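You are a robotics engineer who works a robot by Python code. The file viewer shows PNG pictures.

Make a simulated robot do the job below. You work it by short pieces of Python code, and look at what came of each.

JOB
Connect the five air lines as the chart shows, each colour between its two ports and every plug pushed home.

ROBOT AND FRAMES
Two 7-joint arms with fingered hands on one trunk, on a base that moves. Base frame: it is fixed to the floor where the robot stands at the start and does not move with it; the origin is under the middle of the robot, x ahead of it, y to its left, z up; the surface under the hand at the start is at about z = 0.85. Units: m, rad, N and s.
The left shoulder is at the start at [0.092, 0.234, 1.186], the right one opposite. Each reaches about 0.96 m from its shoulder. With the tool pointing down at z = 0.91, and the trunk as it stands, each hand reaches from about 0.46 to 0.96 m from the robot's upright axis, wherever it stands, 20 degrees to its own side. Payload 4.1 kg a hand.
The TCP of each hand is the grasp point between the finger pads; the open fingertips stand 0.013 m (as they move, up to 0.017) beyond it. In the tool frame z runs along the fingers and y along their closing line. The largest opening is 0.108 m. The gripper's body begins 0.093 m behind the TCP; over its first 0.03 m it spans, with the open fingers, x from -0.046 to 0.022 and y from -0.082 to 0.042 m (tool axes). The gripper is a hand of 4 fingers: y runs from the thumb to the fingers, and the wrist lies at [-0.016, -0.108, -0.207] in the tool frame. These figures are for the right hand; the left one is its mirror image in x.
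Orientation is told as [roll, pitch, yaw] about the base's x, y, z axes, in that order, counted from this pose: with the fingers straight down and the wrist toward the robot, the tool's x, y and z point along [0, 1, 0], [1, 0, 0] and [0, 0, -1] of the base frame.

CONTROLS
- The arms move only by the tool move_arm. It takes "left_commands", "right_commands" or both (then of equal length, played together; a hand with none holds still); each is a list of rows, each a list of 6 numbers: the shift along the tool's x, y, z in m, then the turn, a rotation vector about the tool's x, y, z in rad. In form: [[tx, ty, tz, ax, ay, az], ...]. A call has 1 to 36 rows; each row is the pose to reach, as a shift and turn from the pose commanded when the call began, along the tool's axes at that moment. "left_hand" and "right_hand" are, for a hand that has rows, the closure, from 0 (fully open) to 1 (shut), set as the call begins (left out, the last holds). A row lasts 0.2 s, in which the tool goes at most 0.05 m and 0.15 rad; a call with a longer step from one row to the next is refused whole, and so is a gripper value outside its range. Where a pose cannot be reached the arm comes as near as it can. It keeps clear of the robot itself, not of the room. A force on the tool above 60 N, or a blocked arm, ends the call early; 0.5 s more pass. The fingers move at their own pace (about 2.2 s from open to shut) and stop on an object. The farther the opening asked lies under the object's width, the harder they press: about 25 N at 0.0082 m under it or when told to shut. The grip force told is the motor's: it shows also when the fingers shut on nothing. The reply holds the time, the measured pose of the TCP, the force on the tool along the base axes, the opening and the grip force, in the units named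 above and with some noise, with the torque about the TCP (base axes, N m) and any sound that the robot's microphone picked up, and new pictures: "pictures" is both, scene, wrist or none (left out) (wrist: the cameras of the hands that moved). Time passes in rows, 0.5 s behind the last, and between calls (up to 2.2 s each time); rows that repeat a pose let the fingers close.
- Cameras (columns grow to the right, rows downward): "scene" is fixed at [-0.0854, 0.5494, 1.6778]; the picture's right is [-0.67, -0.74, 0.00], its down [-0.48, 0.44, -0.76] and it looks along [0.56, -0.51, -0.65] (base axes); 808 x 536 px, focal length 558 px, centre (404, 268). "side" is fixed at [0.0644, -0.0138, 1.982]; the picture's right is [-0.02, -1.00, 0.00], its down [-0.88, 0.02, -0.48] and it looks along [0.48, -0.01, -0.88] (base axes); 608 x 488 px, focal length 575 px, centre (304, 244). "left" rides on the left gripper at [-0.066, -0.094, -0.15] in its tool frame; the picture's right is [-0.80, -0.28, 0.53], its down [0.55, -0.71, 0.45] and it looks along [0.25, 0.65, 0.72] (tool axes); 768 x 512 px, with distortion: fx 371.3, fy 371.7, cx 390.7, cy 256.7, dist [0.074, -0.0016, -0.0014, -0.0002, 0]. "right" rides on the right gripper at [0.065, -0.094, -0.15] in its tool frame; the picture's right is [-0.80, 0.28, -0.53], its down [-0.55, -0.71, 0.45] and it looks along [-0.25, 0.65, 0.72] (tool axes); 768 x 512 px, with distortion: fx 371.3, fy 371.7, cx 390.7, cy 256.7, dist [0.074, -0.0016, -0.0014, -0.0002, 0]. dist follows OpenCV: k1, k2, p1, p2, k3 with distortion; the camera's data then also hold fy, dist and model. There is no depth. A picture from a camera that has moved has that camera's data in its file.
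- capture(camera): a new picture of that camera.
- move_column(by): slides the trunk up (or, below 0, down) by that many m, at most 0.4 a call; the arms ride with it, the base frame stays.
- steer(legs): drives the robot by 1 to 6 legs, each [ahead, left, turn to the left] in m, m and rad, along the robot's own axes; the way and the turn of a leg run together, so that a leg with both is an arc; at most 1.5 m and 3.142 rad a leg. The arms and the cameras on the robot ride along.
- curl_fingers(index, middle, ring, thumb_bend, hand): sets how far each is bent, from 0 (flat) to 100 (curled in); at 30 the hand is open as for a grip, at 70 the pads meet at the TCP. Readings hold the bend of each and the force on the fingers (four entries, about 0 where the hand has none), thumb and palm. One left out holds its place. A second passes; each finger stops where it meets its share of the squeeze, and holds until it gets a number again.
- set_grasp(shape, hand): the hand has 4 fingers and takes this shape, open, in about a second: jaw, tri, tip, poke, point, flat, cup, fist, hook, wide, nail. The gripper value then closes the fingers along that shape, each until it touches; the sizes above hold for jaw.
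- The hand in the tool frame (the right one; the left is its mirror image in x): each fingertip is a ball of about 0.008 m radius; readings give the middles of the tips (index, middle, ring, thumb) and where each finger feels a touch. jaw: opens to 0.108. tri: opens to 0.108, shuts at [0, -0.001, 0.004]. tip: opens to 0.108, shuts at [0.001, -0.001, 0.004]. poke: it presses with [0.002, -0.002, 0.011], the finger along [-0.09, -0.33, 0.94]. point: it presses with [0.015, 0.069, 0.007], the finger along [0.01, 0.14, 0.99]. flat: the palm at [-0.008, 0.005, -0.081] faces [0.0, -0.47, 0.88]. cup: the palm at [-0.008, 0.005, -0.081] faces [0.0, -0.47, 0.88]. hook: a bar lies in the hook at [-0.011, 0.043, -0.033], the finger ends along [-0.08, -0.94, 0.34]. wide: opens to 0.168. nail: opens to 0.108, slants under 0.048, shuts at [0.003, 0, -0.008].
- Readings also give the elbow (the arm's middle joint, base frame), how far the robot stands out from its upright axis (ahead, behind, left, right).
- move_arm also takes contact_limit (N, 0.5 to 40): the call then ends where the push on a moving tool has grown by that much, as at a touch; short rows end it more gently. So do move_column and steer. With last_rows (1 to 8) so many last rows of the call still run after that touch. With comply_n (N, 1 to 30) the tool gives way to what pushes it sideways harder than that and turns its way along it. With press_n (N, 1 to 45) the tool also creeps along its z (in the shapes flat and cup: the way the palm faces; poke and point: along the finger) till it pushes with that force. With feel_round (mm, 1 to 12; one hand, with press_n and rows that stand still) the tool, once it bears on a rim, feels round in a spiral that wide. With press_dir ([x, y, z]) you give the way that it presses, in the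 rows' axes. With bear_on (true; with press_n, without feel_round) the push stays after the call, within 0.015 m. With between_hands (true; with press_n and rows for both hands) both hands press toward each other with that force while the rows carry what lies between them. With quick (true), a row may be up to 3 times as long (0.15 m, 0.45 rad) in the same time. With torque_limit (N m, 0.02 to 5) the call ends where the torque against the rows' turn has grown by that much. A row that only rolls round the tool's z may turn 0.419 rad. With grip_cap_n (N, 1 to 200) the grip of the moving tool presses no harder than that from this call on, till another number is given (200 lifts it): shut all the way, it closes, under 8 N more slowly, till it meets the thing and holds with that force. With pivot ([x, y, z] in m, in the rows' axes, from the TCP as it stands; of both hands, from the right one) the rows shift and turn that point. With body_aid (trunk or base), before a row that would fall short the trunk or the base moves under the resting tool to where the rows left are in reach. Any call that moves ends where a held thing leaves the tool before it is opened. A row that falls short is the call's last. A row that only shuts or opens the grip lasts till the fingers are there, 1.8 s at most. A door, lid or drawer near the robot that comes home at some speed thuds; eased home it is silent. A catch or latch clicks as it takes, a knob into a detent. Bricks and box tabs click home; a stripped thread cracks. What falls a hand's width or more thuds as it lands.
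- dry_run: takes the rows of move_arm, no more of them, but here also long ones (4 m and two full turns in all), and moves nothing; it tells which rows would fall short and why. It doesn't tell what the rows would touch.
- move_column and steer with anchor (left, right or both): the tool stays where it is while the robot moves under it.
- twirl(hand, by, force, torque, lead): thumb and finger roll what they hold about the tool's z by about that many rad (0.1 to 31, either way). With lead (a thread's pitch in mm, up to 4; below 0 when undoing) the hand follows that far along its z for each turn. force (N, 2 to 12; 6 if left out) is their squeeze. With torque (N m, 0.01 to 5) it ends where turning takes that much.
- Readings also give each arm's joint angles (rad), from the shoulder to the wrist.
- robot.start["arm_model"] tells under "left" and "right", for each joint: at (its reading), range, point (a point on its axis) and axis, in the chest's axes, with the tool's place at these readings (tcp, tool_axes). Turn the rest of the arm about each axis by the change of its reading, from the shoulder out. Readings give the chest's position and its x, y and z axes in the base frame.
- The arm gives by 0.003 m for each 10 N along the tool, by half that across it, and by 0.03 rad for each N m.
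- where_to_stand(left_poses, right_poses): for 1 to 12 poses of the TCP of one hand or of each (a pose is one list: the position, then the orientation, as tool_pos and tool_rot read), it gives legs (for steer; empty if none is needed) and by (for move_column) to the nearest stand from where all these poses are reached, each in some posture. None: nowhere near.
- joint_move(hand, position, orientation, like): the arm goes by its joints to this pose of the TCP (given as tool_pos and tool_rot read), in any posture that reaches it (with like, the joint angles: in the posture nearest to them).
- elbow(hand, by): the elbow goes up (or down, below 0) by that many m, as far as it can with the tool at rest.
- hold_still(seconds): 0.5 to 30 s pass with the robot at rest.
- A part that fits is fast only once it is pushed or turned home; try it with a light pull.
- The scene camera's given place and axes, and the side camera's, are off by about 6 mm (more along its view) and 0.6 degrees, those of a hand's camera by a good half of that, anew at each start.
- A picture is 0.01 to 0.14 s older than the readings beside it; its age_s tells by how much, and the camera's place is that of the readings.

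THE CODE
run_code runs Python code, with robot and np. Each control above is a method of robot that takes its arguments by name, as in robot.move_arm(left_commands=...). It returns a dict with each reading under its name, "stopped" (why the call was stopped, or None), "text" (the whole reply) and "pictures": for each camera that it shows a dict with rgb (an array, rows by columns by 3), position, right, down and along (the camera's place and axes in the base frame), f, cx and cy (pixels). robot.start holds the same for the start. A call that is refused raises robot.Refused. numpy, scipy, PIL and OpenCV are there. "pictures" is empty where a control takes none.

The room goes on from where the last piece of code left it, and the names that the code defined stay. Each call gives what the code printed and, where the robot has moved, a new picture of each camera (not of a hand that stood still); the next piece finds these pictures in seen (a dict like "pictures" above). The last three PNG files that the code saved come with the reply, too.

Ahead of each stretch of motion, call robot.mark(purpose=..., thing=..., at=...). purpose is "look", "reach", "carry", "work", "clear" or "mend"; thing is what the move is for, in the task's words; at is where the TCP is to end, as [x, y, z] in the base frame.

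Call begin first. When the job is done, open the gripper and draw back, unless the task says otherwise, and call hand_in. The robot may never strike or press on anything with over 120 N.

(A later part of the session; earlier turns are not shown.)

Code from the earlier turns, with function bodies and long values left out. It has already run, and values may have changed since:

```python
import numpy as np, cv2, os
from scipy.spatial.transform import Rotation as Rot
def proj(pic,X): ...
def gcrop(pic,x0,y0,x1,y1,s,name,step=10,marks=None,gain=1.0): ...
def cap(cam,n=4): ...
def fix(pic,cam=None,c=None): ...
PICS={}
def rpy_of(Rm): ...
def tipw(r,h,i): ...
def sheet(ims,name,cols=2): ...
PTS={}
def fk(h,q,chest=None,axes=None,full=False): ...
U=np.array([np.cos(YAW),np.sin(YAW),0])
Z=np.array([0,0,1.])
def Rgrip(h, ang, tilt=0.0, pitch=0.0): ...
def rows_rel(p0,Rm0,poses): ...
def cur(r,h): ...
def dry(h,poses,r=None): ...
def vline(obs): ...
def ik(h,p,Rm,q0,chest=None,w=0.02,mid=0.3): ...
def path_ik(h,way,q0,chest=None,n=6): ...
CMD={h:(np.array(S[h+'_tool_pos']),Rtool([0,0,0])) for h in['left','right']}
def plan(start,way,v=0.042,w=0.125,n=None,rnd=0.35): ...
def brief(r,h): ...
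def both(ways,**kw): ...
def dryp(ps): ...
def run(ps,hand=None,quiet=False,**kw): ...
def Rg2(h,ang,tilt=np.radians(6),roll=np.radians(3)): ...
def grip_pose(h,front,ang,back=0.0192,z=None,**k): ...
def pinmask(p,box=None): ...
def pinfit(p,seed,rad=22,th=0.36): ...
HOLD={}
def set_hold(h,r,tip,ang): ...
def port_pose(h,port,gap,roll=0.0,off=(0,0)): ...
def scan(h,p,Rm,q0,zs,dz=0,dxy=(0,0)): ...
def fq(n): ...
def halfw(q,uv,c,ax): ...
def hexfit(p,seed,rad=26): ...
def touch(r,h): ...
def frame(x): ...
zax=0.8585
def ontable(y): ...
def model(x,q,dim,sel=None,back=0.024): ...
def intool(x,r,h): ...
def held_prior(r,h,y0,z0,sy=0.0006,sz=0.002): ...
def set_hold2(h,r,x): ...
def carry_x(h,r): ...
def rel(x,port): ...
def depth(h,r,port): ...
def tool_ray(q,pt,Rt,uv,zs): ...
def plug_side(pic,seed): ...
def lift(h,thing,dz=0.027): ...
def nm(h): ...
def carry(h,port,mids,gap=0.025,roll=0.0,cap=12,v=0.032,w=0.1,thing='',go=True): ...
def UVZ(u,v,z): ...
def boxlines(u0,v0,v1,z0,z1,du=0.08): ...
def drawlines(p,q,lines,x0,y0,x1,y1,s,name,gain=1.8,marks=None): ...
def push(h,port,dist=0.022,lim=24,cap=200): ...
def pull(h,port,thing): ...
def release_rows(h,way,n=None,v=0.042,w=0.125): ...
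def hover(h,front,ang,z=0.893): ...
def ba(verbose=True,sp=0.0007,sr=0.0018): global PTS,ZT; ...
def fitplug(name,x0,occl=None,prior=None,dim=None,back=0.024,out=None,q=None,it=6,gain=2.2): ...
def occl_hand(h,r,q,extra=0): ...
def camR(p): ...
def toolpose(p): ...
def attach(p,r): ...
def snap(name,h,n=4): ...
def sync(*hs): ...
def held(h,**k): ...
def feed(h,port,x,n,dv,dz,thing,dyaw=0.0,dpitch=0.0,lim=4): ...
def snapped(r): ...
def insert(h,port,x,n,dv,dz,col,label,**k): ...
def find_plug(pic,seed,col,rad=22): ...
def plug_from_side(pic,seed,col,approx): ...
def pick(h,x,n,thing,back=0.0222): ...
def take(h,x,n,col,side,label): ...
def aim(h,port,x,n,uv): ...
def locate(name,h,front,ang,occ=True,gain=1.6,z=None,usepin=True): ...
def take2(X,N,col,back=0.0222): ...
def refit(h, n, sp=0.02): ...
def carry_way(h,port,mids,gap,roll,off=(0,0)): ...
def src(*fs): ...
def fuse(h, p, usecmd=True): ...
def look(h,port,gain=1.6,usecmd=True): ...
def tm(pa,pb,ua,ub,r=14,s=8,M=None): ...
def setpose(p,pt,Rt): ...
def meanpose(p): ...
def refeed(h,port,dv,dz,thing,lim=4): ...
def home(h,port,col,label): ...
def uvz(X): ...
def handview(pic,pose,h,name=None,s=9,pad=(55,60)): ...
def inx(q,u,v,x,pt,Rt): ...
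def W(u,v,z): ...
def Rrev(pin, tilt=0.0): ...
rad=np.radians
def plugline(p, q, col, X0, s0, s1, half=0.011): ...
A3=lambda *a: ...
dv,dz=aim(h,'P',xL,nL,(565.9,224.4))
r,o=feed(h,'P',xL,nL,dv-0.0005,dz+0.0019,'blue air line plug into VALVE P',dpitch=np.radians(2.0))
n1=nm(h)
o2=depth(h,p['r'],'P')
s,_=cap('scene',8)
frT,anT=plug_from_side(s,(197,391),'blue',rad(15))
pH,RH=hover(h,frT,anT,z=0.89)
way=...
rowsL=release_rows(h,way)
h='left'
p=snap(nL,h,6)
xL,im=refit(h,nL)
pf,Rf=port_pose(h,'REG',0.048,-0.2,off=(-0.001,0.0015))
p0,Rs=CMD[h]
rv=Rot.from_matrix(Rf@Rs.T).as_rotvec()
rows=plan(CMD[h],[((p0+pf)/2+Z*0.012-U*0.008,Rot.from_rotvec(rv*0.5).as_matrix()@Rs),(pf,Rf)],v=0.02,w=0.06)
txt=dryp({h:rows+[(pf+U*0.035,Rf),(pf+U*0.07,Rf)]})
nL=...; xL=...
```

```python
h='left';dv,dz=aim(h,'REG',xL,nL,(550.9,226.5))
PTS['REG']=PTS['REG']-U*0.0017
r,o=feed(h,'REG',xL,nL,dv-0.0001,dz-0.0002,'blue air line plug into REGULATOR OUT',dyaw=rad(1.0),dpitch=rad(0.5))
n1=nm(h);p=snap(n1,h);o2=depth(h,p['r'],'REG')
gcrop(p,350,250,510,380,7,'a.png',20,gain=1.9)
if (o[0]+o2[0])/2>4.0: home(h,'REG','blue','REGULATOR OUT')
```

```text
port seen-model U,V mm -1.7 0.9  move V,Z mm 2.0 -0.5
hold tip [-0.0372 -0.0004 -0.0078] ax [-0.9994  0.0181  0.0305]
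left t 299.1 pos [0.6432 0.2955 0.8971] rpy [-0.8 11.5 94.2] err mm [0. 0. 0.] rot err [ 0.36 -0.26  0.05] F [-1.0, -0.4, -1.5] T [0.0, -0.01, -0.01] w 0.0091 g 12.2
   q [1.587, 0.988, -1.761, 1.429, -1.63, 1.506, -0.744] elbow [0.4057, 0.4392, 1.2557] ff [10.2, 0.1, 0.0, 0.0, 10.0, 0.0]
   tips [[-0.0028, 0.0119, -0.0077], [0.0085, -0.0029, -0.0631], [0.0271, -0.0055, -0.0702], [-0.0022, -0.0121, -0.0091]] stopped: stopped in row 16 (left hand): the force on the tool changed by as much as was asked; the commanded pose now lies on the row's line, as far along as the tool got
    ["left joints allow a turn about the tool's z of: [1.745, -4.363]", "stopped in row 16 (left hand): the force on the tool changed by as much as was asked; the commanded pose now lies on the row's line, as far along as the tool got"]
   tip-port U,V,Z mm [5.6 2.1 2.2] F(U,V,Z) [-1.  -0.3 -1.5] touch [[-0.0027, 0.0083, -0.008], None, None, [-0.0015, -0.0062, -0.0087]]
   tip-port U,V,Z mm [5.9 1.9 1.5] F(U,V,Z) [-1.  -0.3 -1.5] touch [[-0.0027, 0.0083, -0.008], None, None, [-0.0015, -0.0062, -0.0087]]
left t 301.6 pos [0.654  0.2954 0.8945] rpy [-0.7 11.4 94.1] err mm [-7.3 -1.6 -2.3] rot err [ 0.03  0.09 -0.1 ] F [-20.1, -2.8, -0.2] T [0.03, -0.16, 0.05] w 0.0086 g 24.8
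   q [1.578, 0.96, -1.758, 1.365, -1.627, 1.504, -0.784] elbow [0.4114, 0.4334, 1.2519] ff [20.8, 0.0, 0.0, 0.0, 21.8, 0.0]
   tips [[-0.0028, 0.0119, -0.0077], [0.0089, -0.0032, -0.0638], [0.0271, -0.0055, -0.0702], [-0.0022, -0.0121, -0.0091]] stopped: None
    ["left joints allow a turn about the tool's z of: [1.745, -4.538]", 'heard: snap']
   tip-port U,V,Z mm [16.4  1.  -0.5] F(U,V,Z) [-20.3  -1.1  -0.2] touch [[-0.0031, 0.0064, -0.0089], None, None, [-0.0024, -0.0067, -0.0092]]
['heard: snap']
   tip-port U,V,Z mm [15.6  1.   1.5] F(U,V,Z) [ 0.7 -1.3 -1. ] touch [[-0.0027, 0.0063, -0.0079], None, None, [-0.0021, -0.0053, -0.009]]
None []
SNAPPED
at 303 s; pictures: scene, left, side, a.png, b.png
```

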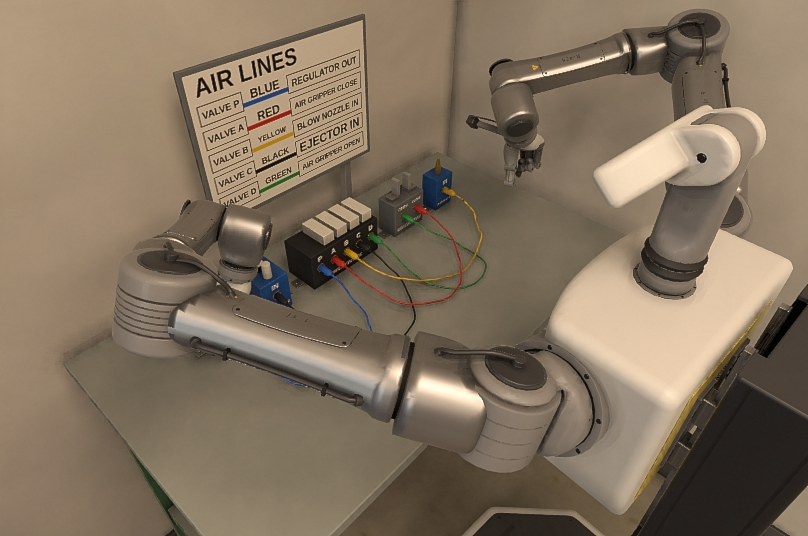

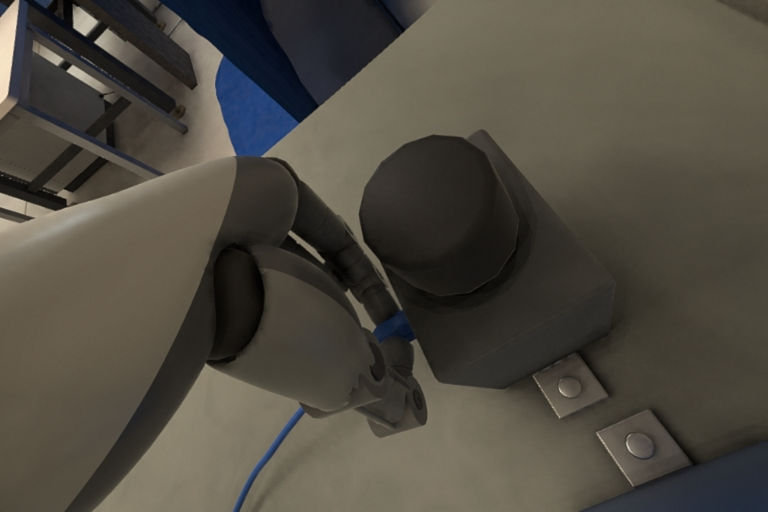

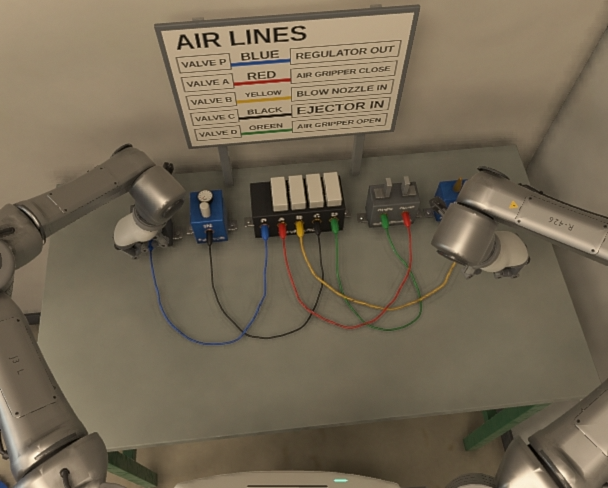

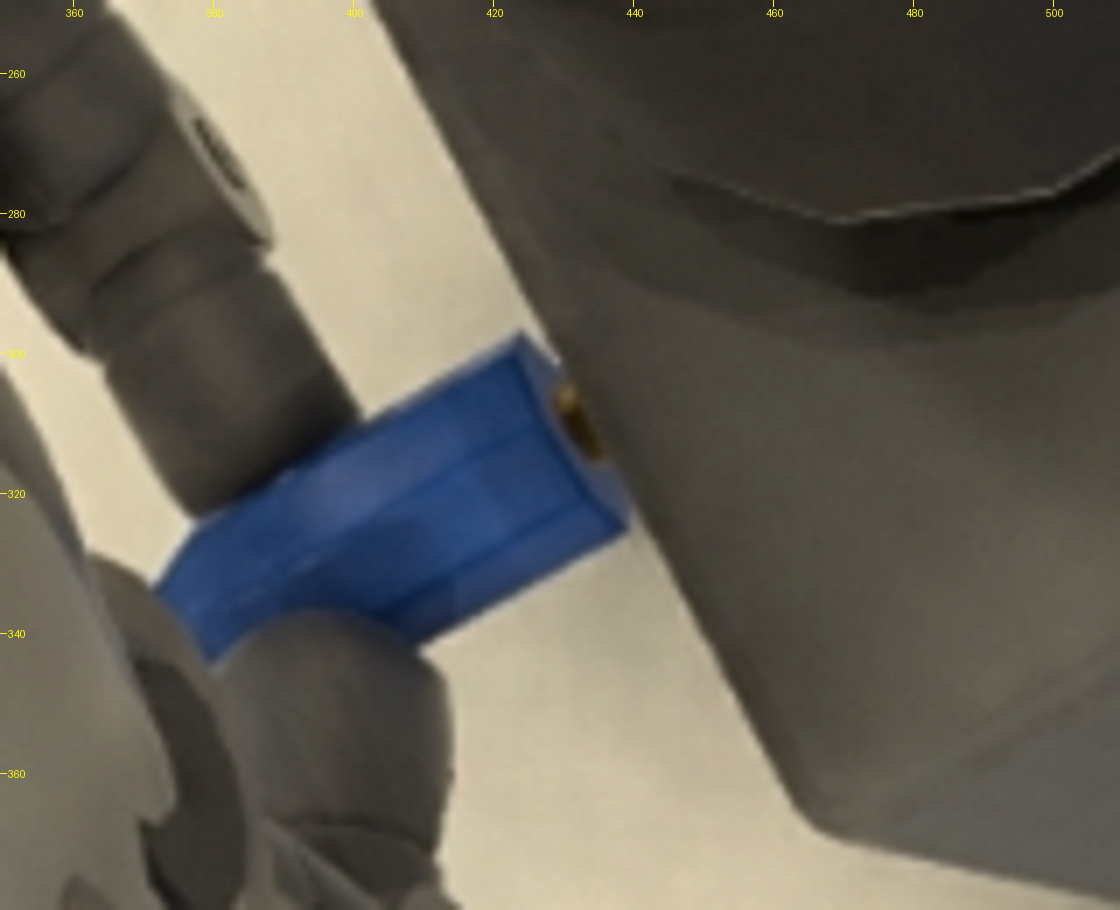

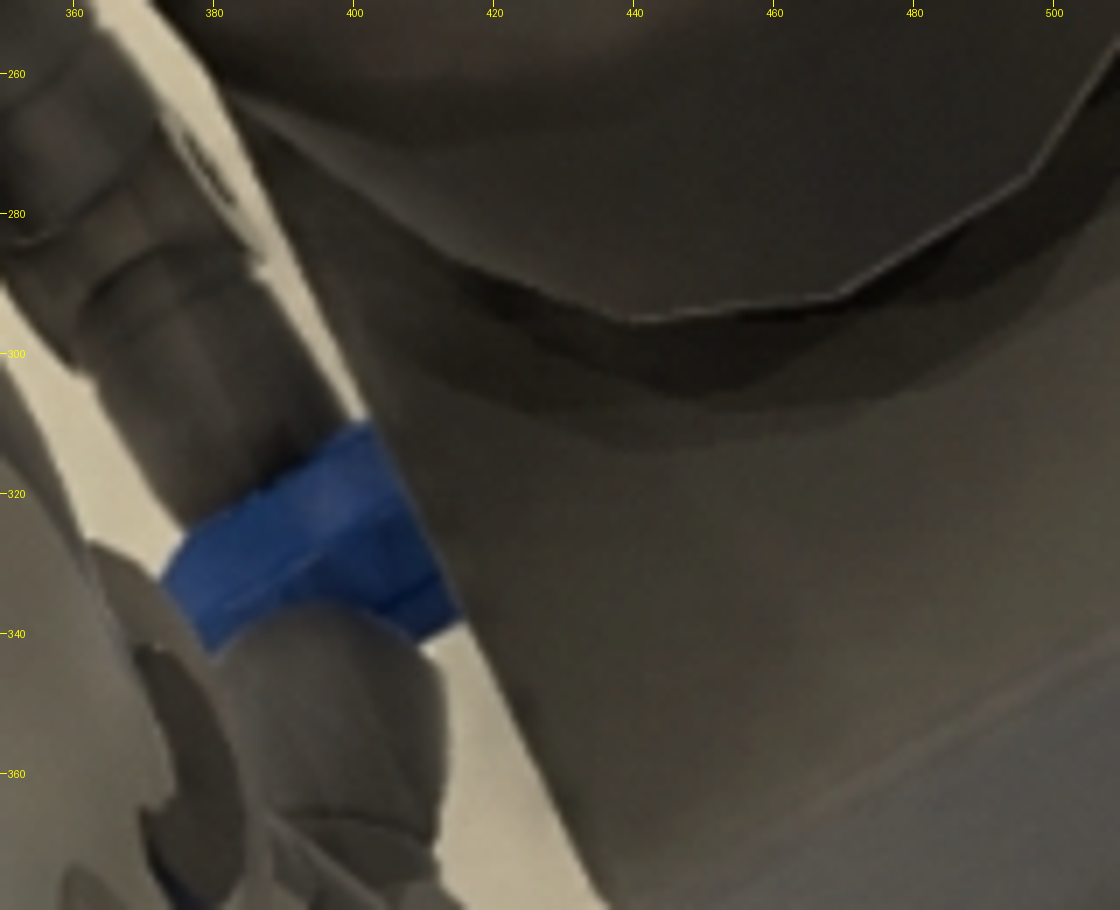

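```python
h='left';p0,Rs=CMD[h]
robot.mark(purpose='work',thing='light pull on the blue plug in REGULATOR OUT',at=(p0-U*0.001).tolist())
r=run({h:[(p0-U*s,Rs) for s in (0.001,0.002,0.002)]},quiet=True);depth(h,r,'REG')
if np.array(r['left_wrist_force'])@U>2:
    pl_=A3(0.50,0.30,1.03);Rl_=Rgrip(h,rad(-35))
    p0,Rs=CMD[h];rv=Rot.from_matrix(Rl_@Rs.T).as_rotvec()
    rowsL=release_rows(h,[(A3(0.605,0.298,0.97),Rot.from_rotvec(rv*0.2).as_matrix()@Rs),(pl_,Rl_)])
    ps={h:rowsL,'right':[CMD['right']]*len(rowsL)};txt=dryp(ps);print(len(rowsL),txt)
    if 'every row' in txt:
        robot.mark(purpose='clear',thing='blue plug in REGULATOR OUT',at=pl_.tolist())
        r=run(ps,hand={'left':0.0,'right':0.0})
        d,_=cap('side',10);gcrop(d,120,180,480,370,4,'a.png',20,gain=1.5)
        p,_=cap('left',6);gcrop(p,0,0,768,512,2,'b.png',50,gain=1.6)
        s,_=cap('scene',10);gcrop(s,180,160,500,400,5,'c.png',20,gain=1.5)
```

```text
tip-port U,V,Z mm [14.7  1.5  0.6] F(U,V,Z) [ 8.8  0.4 -0.8] touch [[-0.0033, 0.006, -0.0079], None, None, [-0.0016, -0.0059, -0.0092]]
12 every row is in reach
left fingertips at the last pose, as now bent (base frame): [[0.51, 0.308, 1.038], [0.491, 0.303, 1.093], [0.475, 0.312, 1.1], [0.495, 0.289, 1.039]]
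right fingertips at the last pose, as now bent (base frame): [[0.527, -0.38, 1.036], [0.511, -0.36, 1.08], [0.493, -0.361, 1.089], [0.516, -0.342, 1.038]]
left t 307.5 pos [0.5002 0.3004 1.0316] rpy [ 0.1  0.2 54.8] err mm [0.2 0.4 1.6] rot err [-0.07  0.19 -0.23] F [-0.1, -0.1, 0.5] T [-0.02, -0.03, 0.02] w 0.1009 g 0.0
   q [1.887, 1.339, -1.735, 2.173, -1.806, 1.628, -1.019] elbow [0.3028, 0.5118, 1.3516] ff [0.0, 0.0, 0.0, 0.0, 0.0, 0.1]
   tips [[0.0004, 0.061, 0.0029], [0.0098, -0.0039, -0.0513], [0.0278, -0.0079, -0.0598], [0.0062, -0.0603, 0.002]] stopped: None
    ["left joints allow a turn about the tool's z of: [1.396, -4.538]", "right joints allow a turn about the tool's z of: [4.363, -1.571]"]
right t 307.5 pos [ 0.5205 -0.3607  1.0282] rpy [  0.    0.1 -74.9] err mm [ 0.5 -0.7 -1.8] rot err [0.11 0.03 0.06] F [-0.1, 0.4, -0.2] T [0.01, -0.01, -0.01] w 0.1049 g 0.0
   q [1.831, 1.37, -1.749, 2.0, -1.765, 1.723, -0.911] elbow [0.2952, -0.5236, 1.3369] ff [0.0, 0.0, 0.0, 0.0, 0.1, 0.1]
   tips [[-0.0004, 0.0607, 0.0029], [-0.0091, -0.0028, -0.0508], [-0.0268, -0.0072, -0.0593], [-0.0067, -0.0614, 0.0019]] stopped: None
    ["left joints allow a turn about the tool's z of: [1.396, -4.538]", "right joints allow a turn about the tool's z of: [4.363, -1.571]"]
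at 311 s; pictures: scene, right, left, side, a.png, b.png, c.png
```

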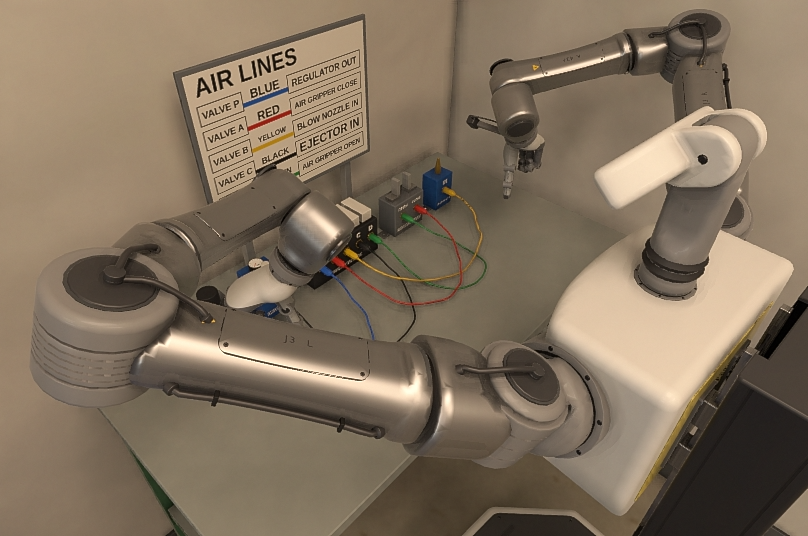

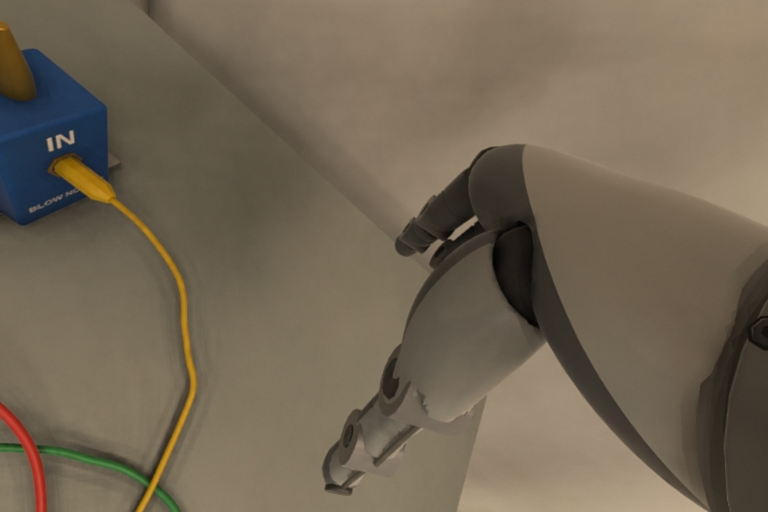

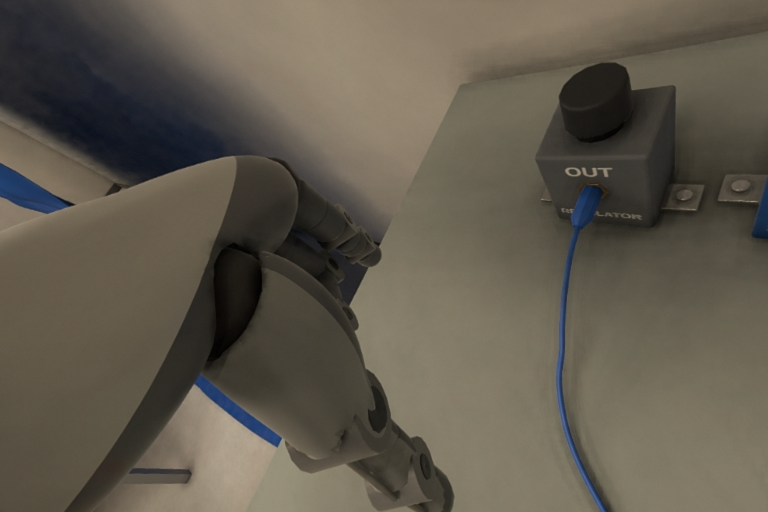

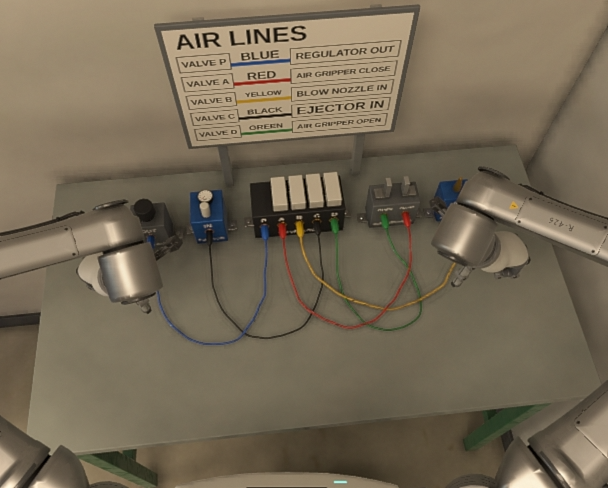

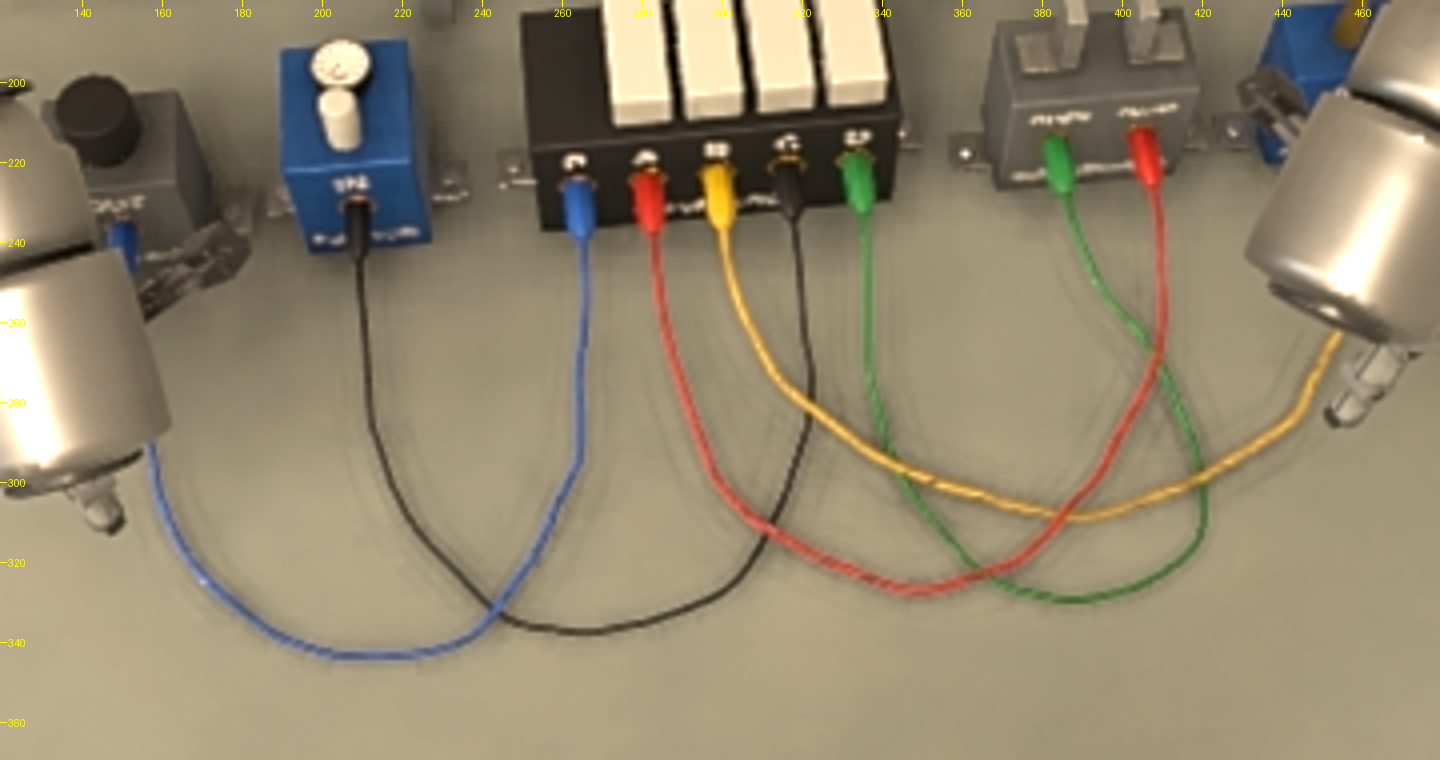

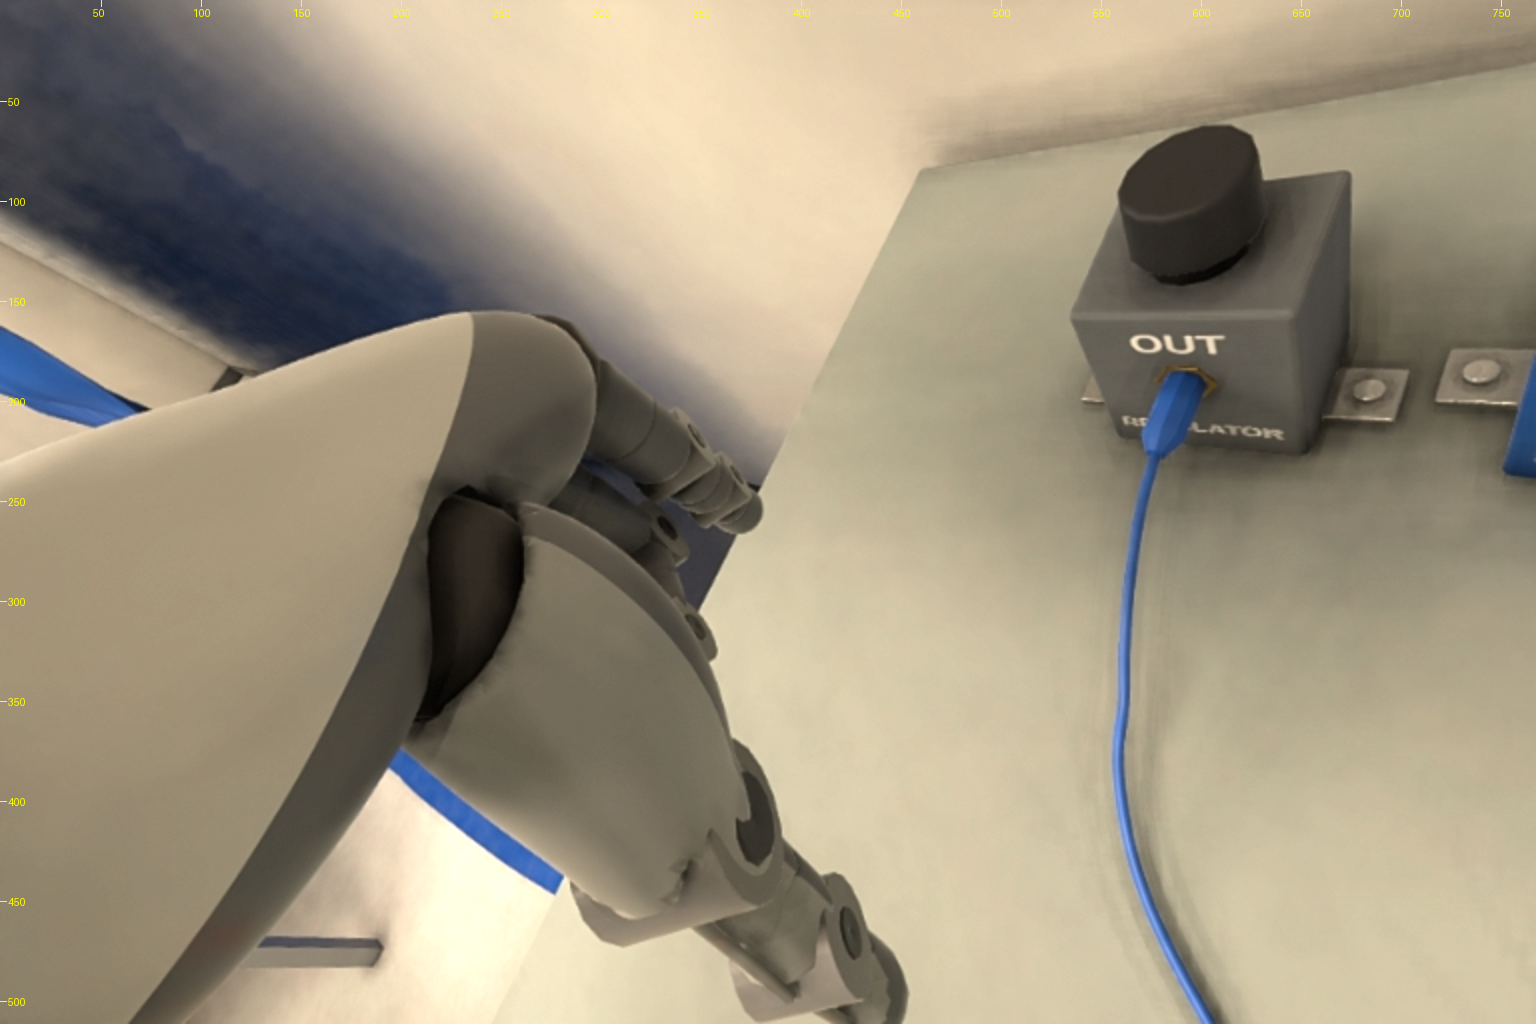

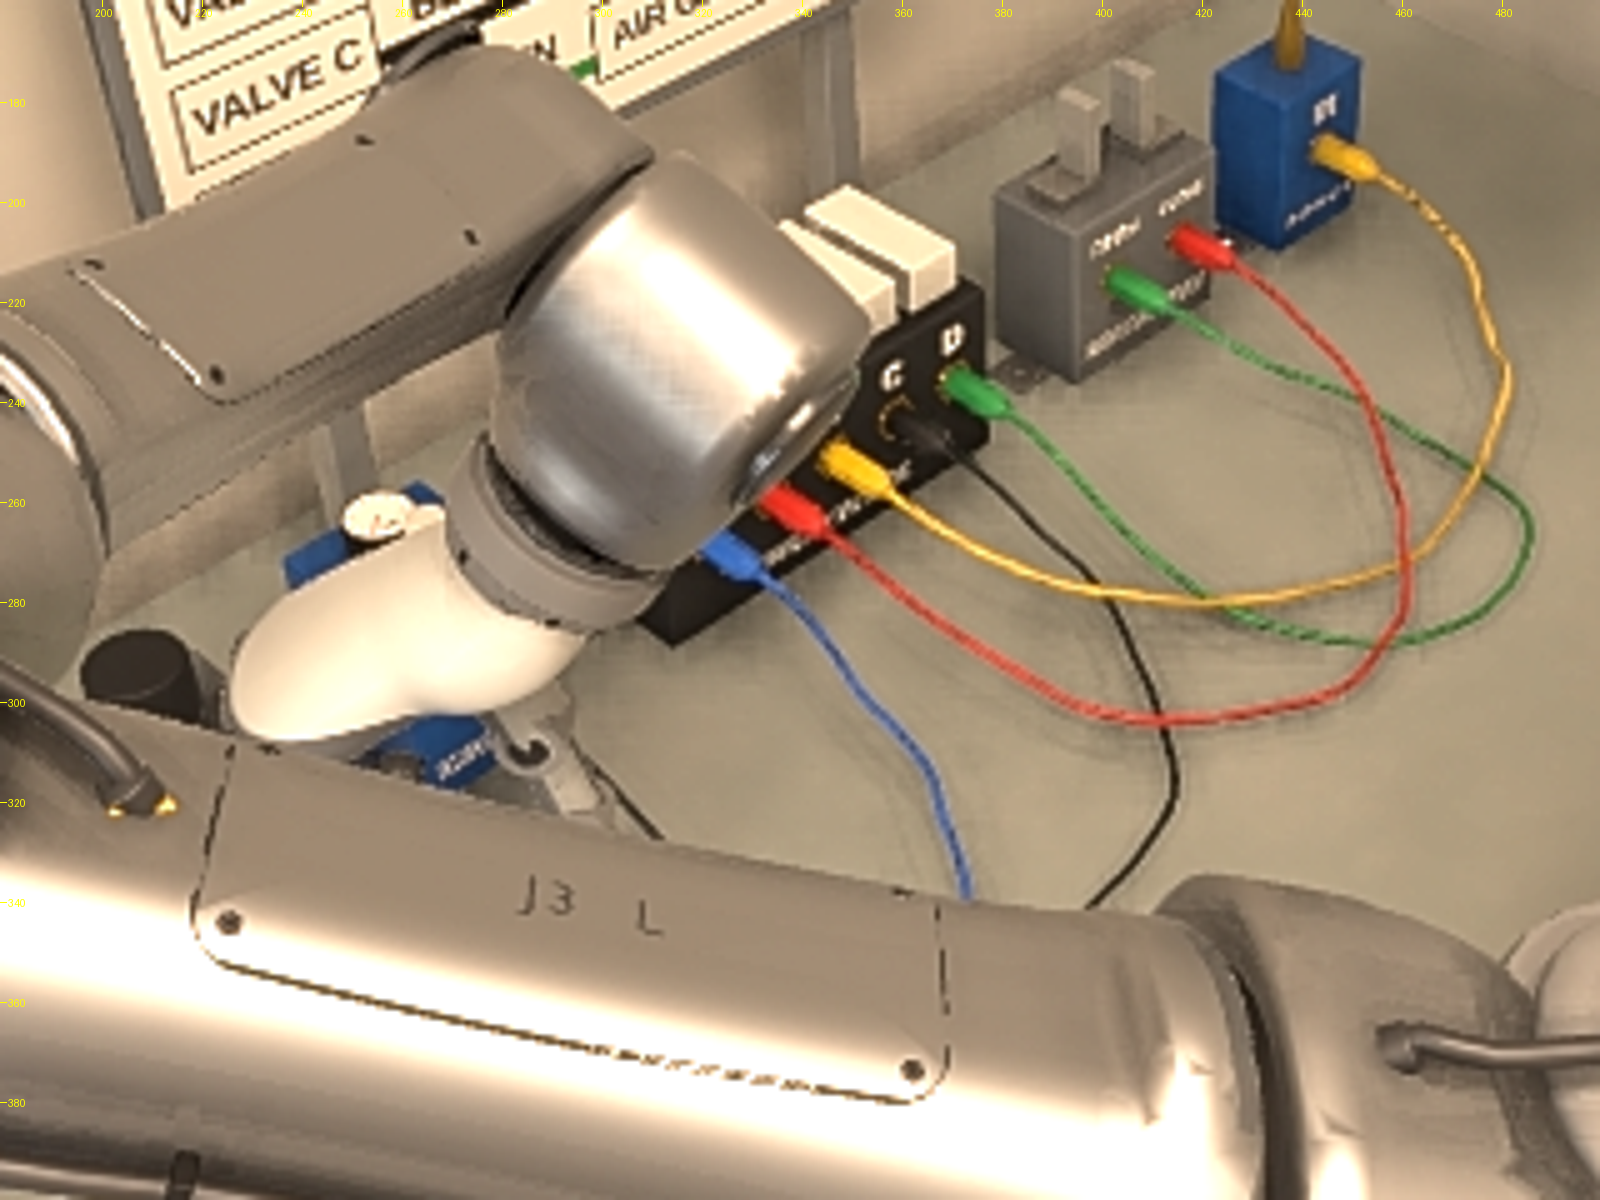

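```python
d,_=cap('side',16);qd=fix(d)
mk=[proj(qd,PTS[k]-U*0.033) for k in PTS if k in('P','A','B','C','D','OPEN','CLOSE','EJ')]
gcrop(d,195,200,425,255,7,'a.png',20,marks=mk,gain=1.7)
gcrop(d,150,0,425,150,5,'b.png',50,gain=1.1)
pl,_=cap('left',6);pr,_=cap('right',6)
sheet([gcrop(pl,540,150,660,250,6,None,20,marks=[proj(fix(pl),PTS['REG']-U*0.033)],gain=1.8),gcrop(pr,20,120,140,220,6,None,20,marks=[proj(fix(pr),PTS['NOZ']-U*0.033)],gain=1.8)],'c.png')
```

```text
at 317 s; pictures: a.png, b.png, c.png
```

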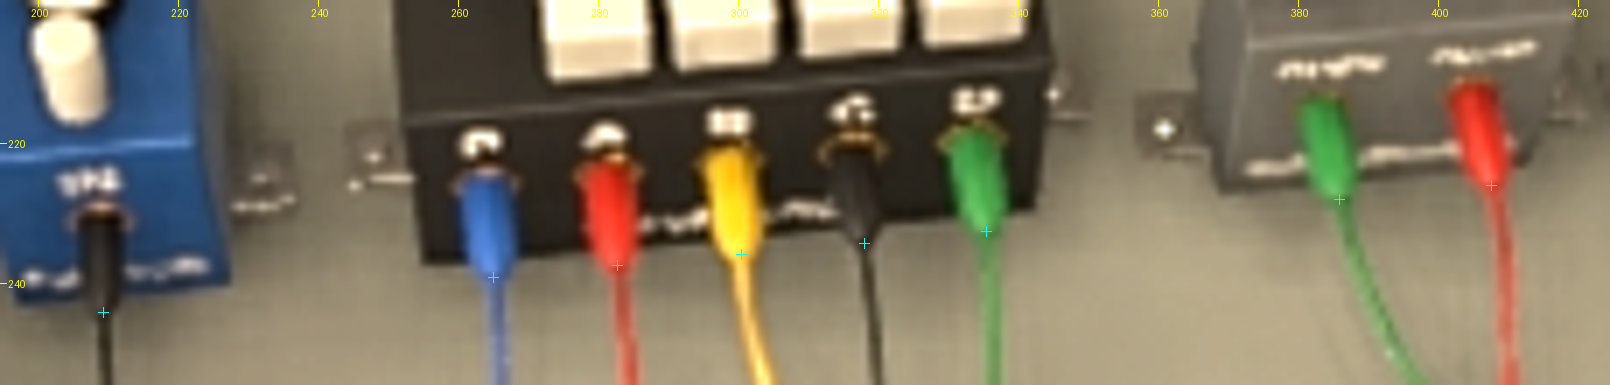

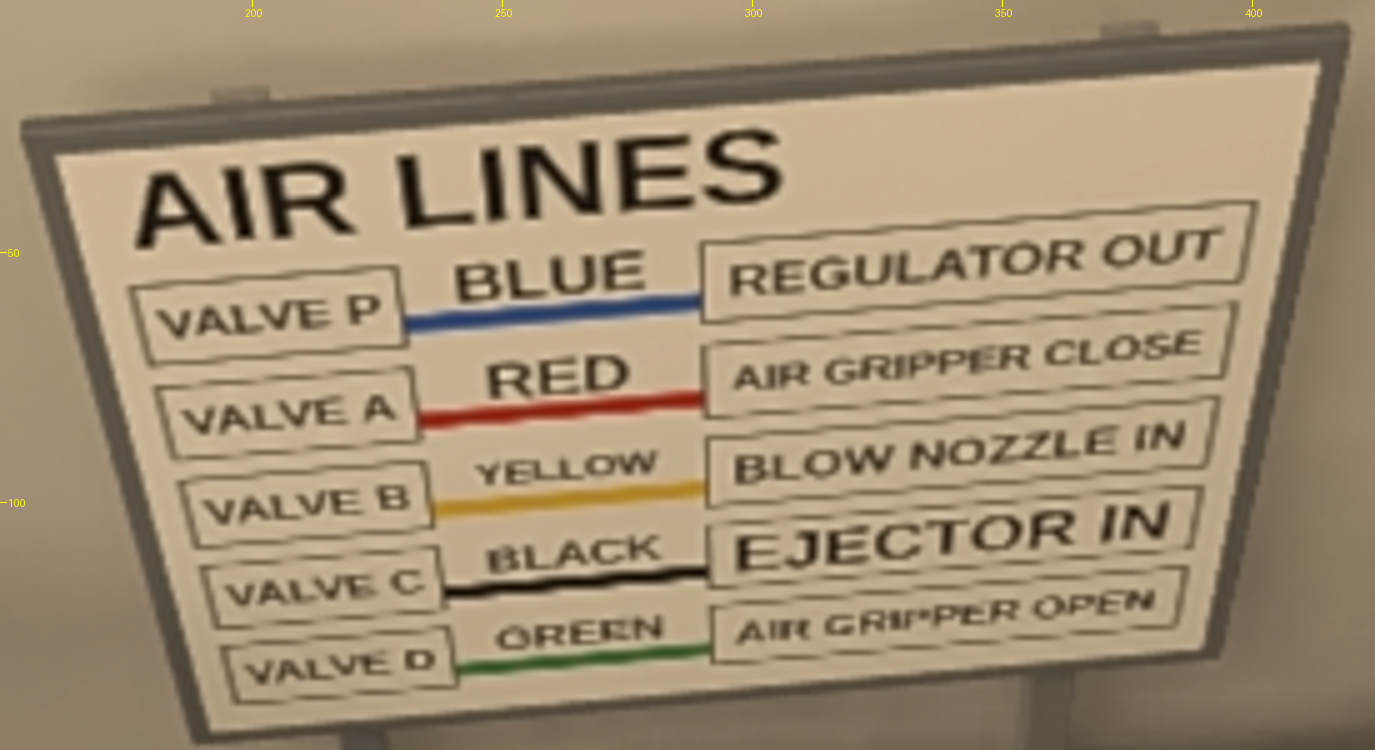

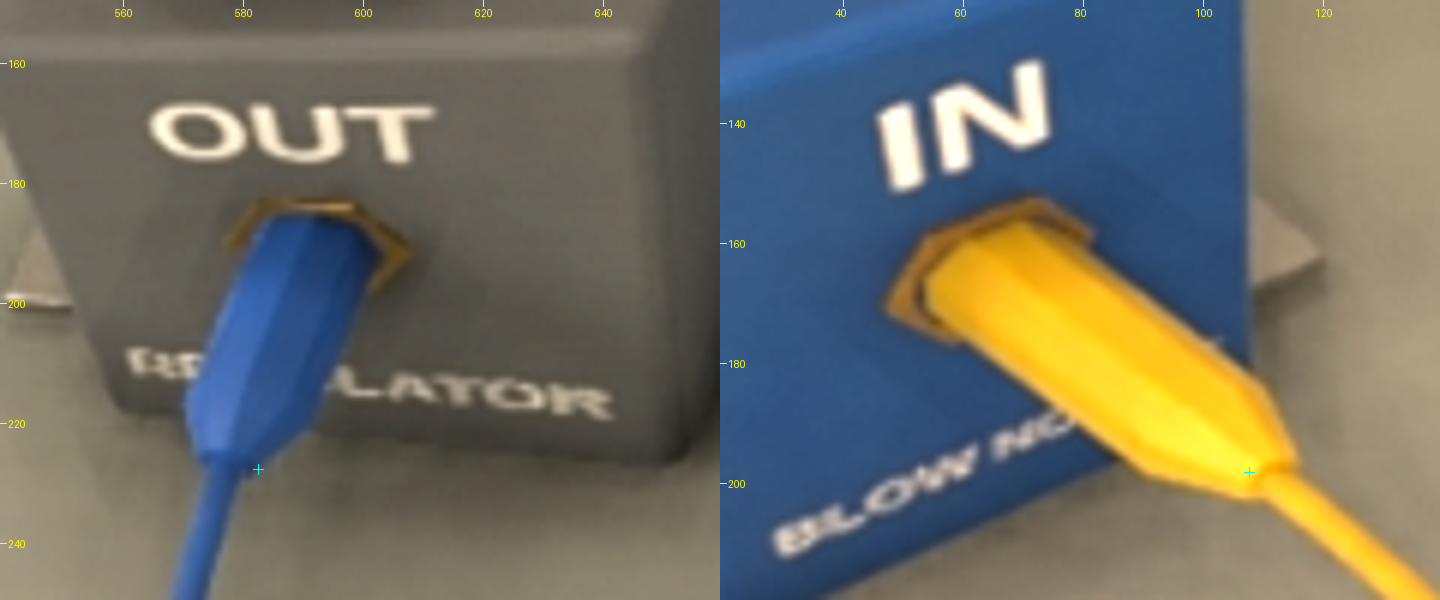

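Request:
hand_in()

```text
Handed in.
```

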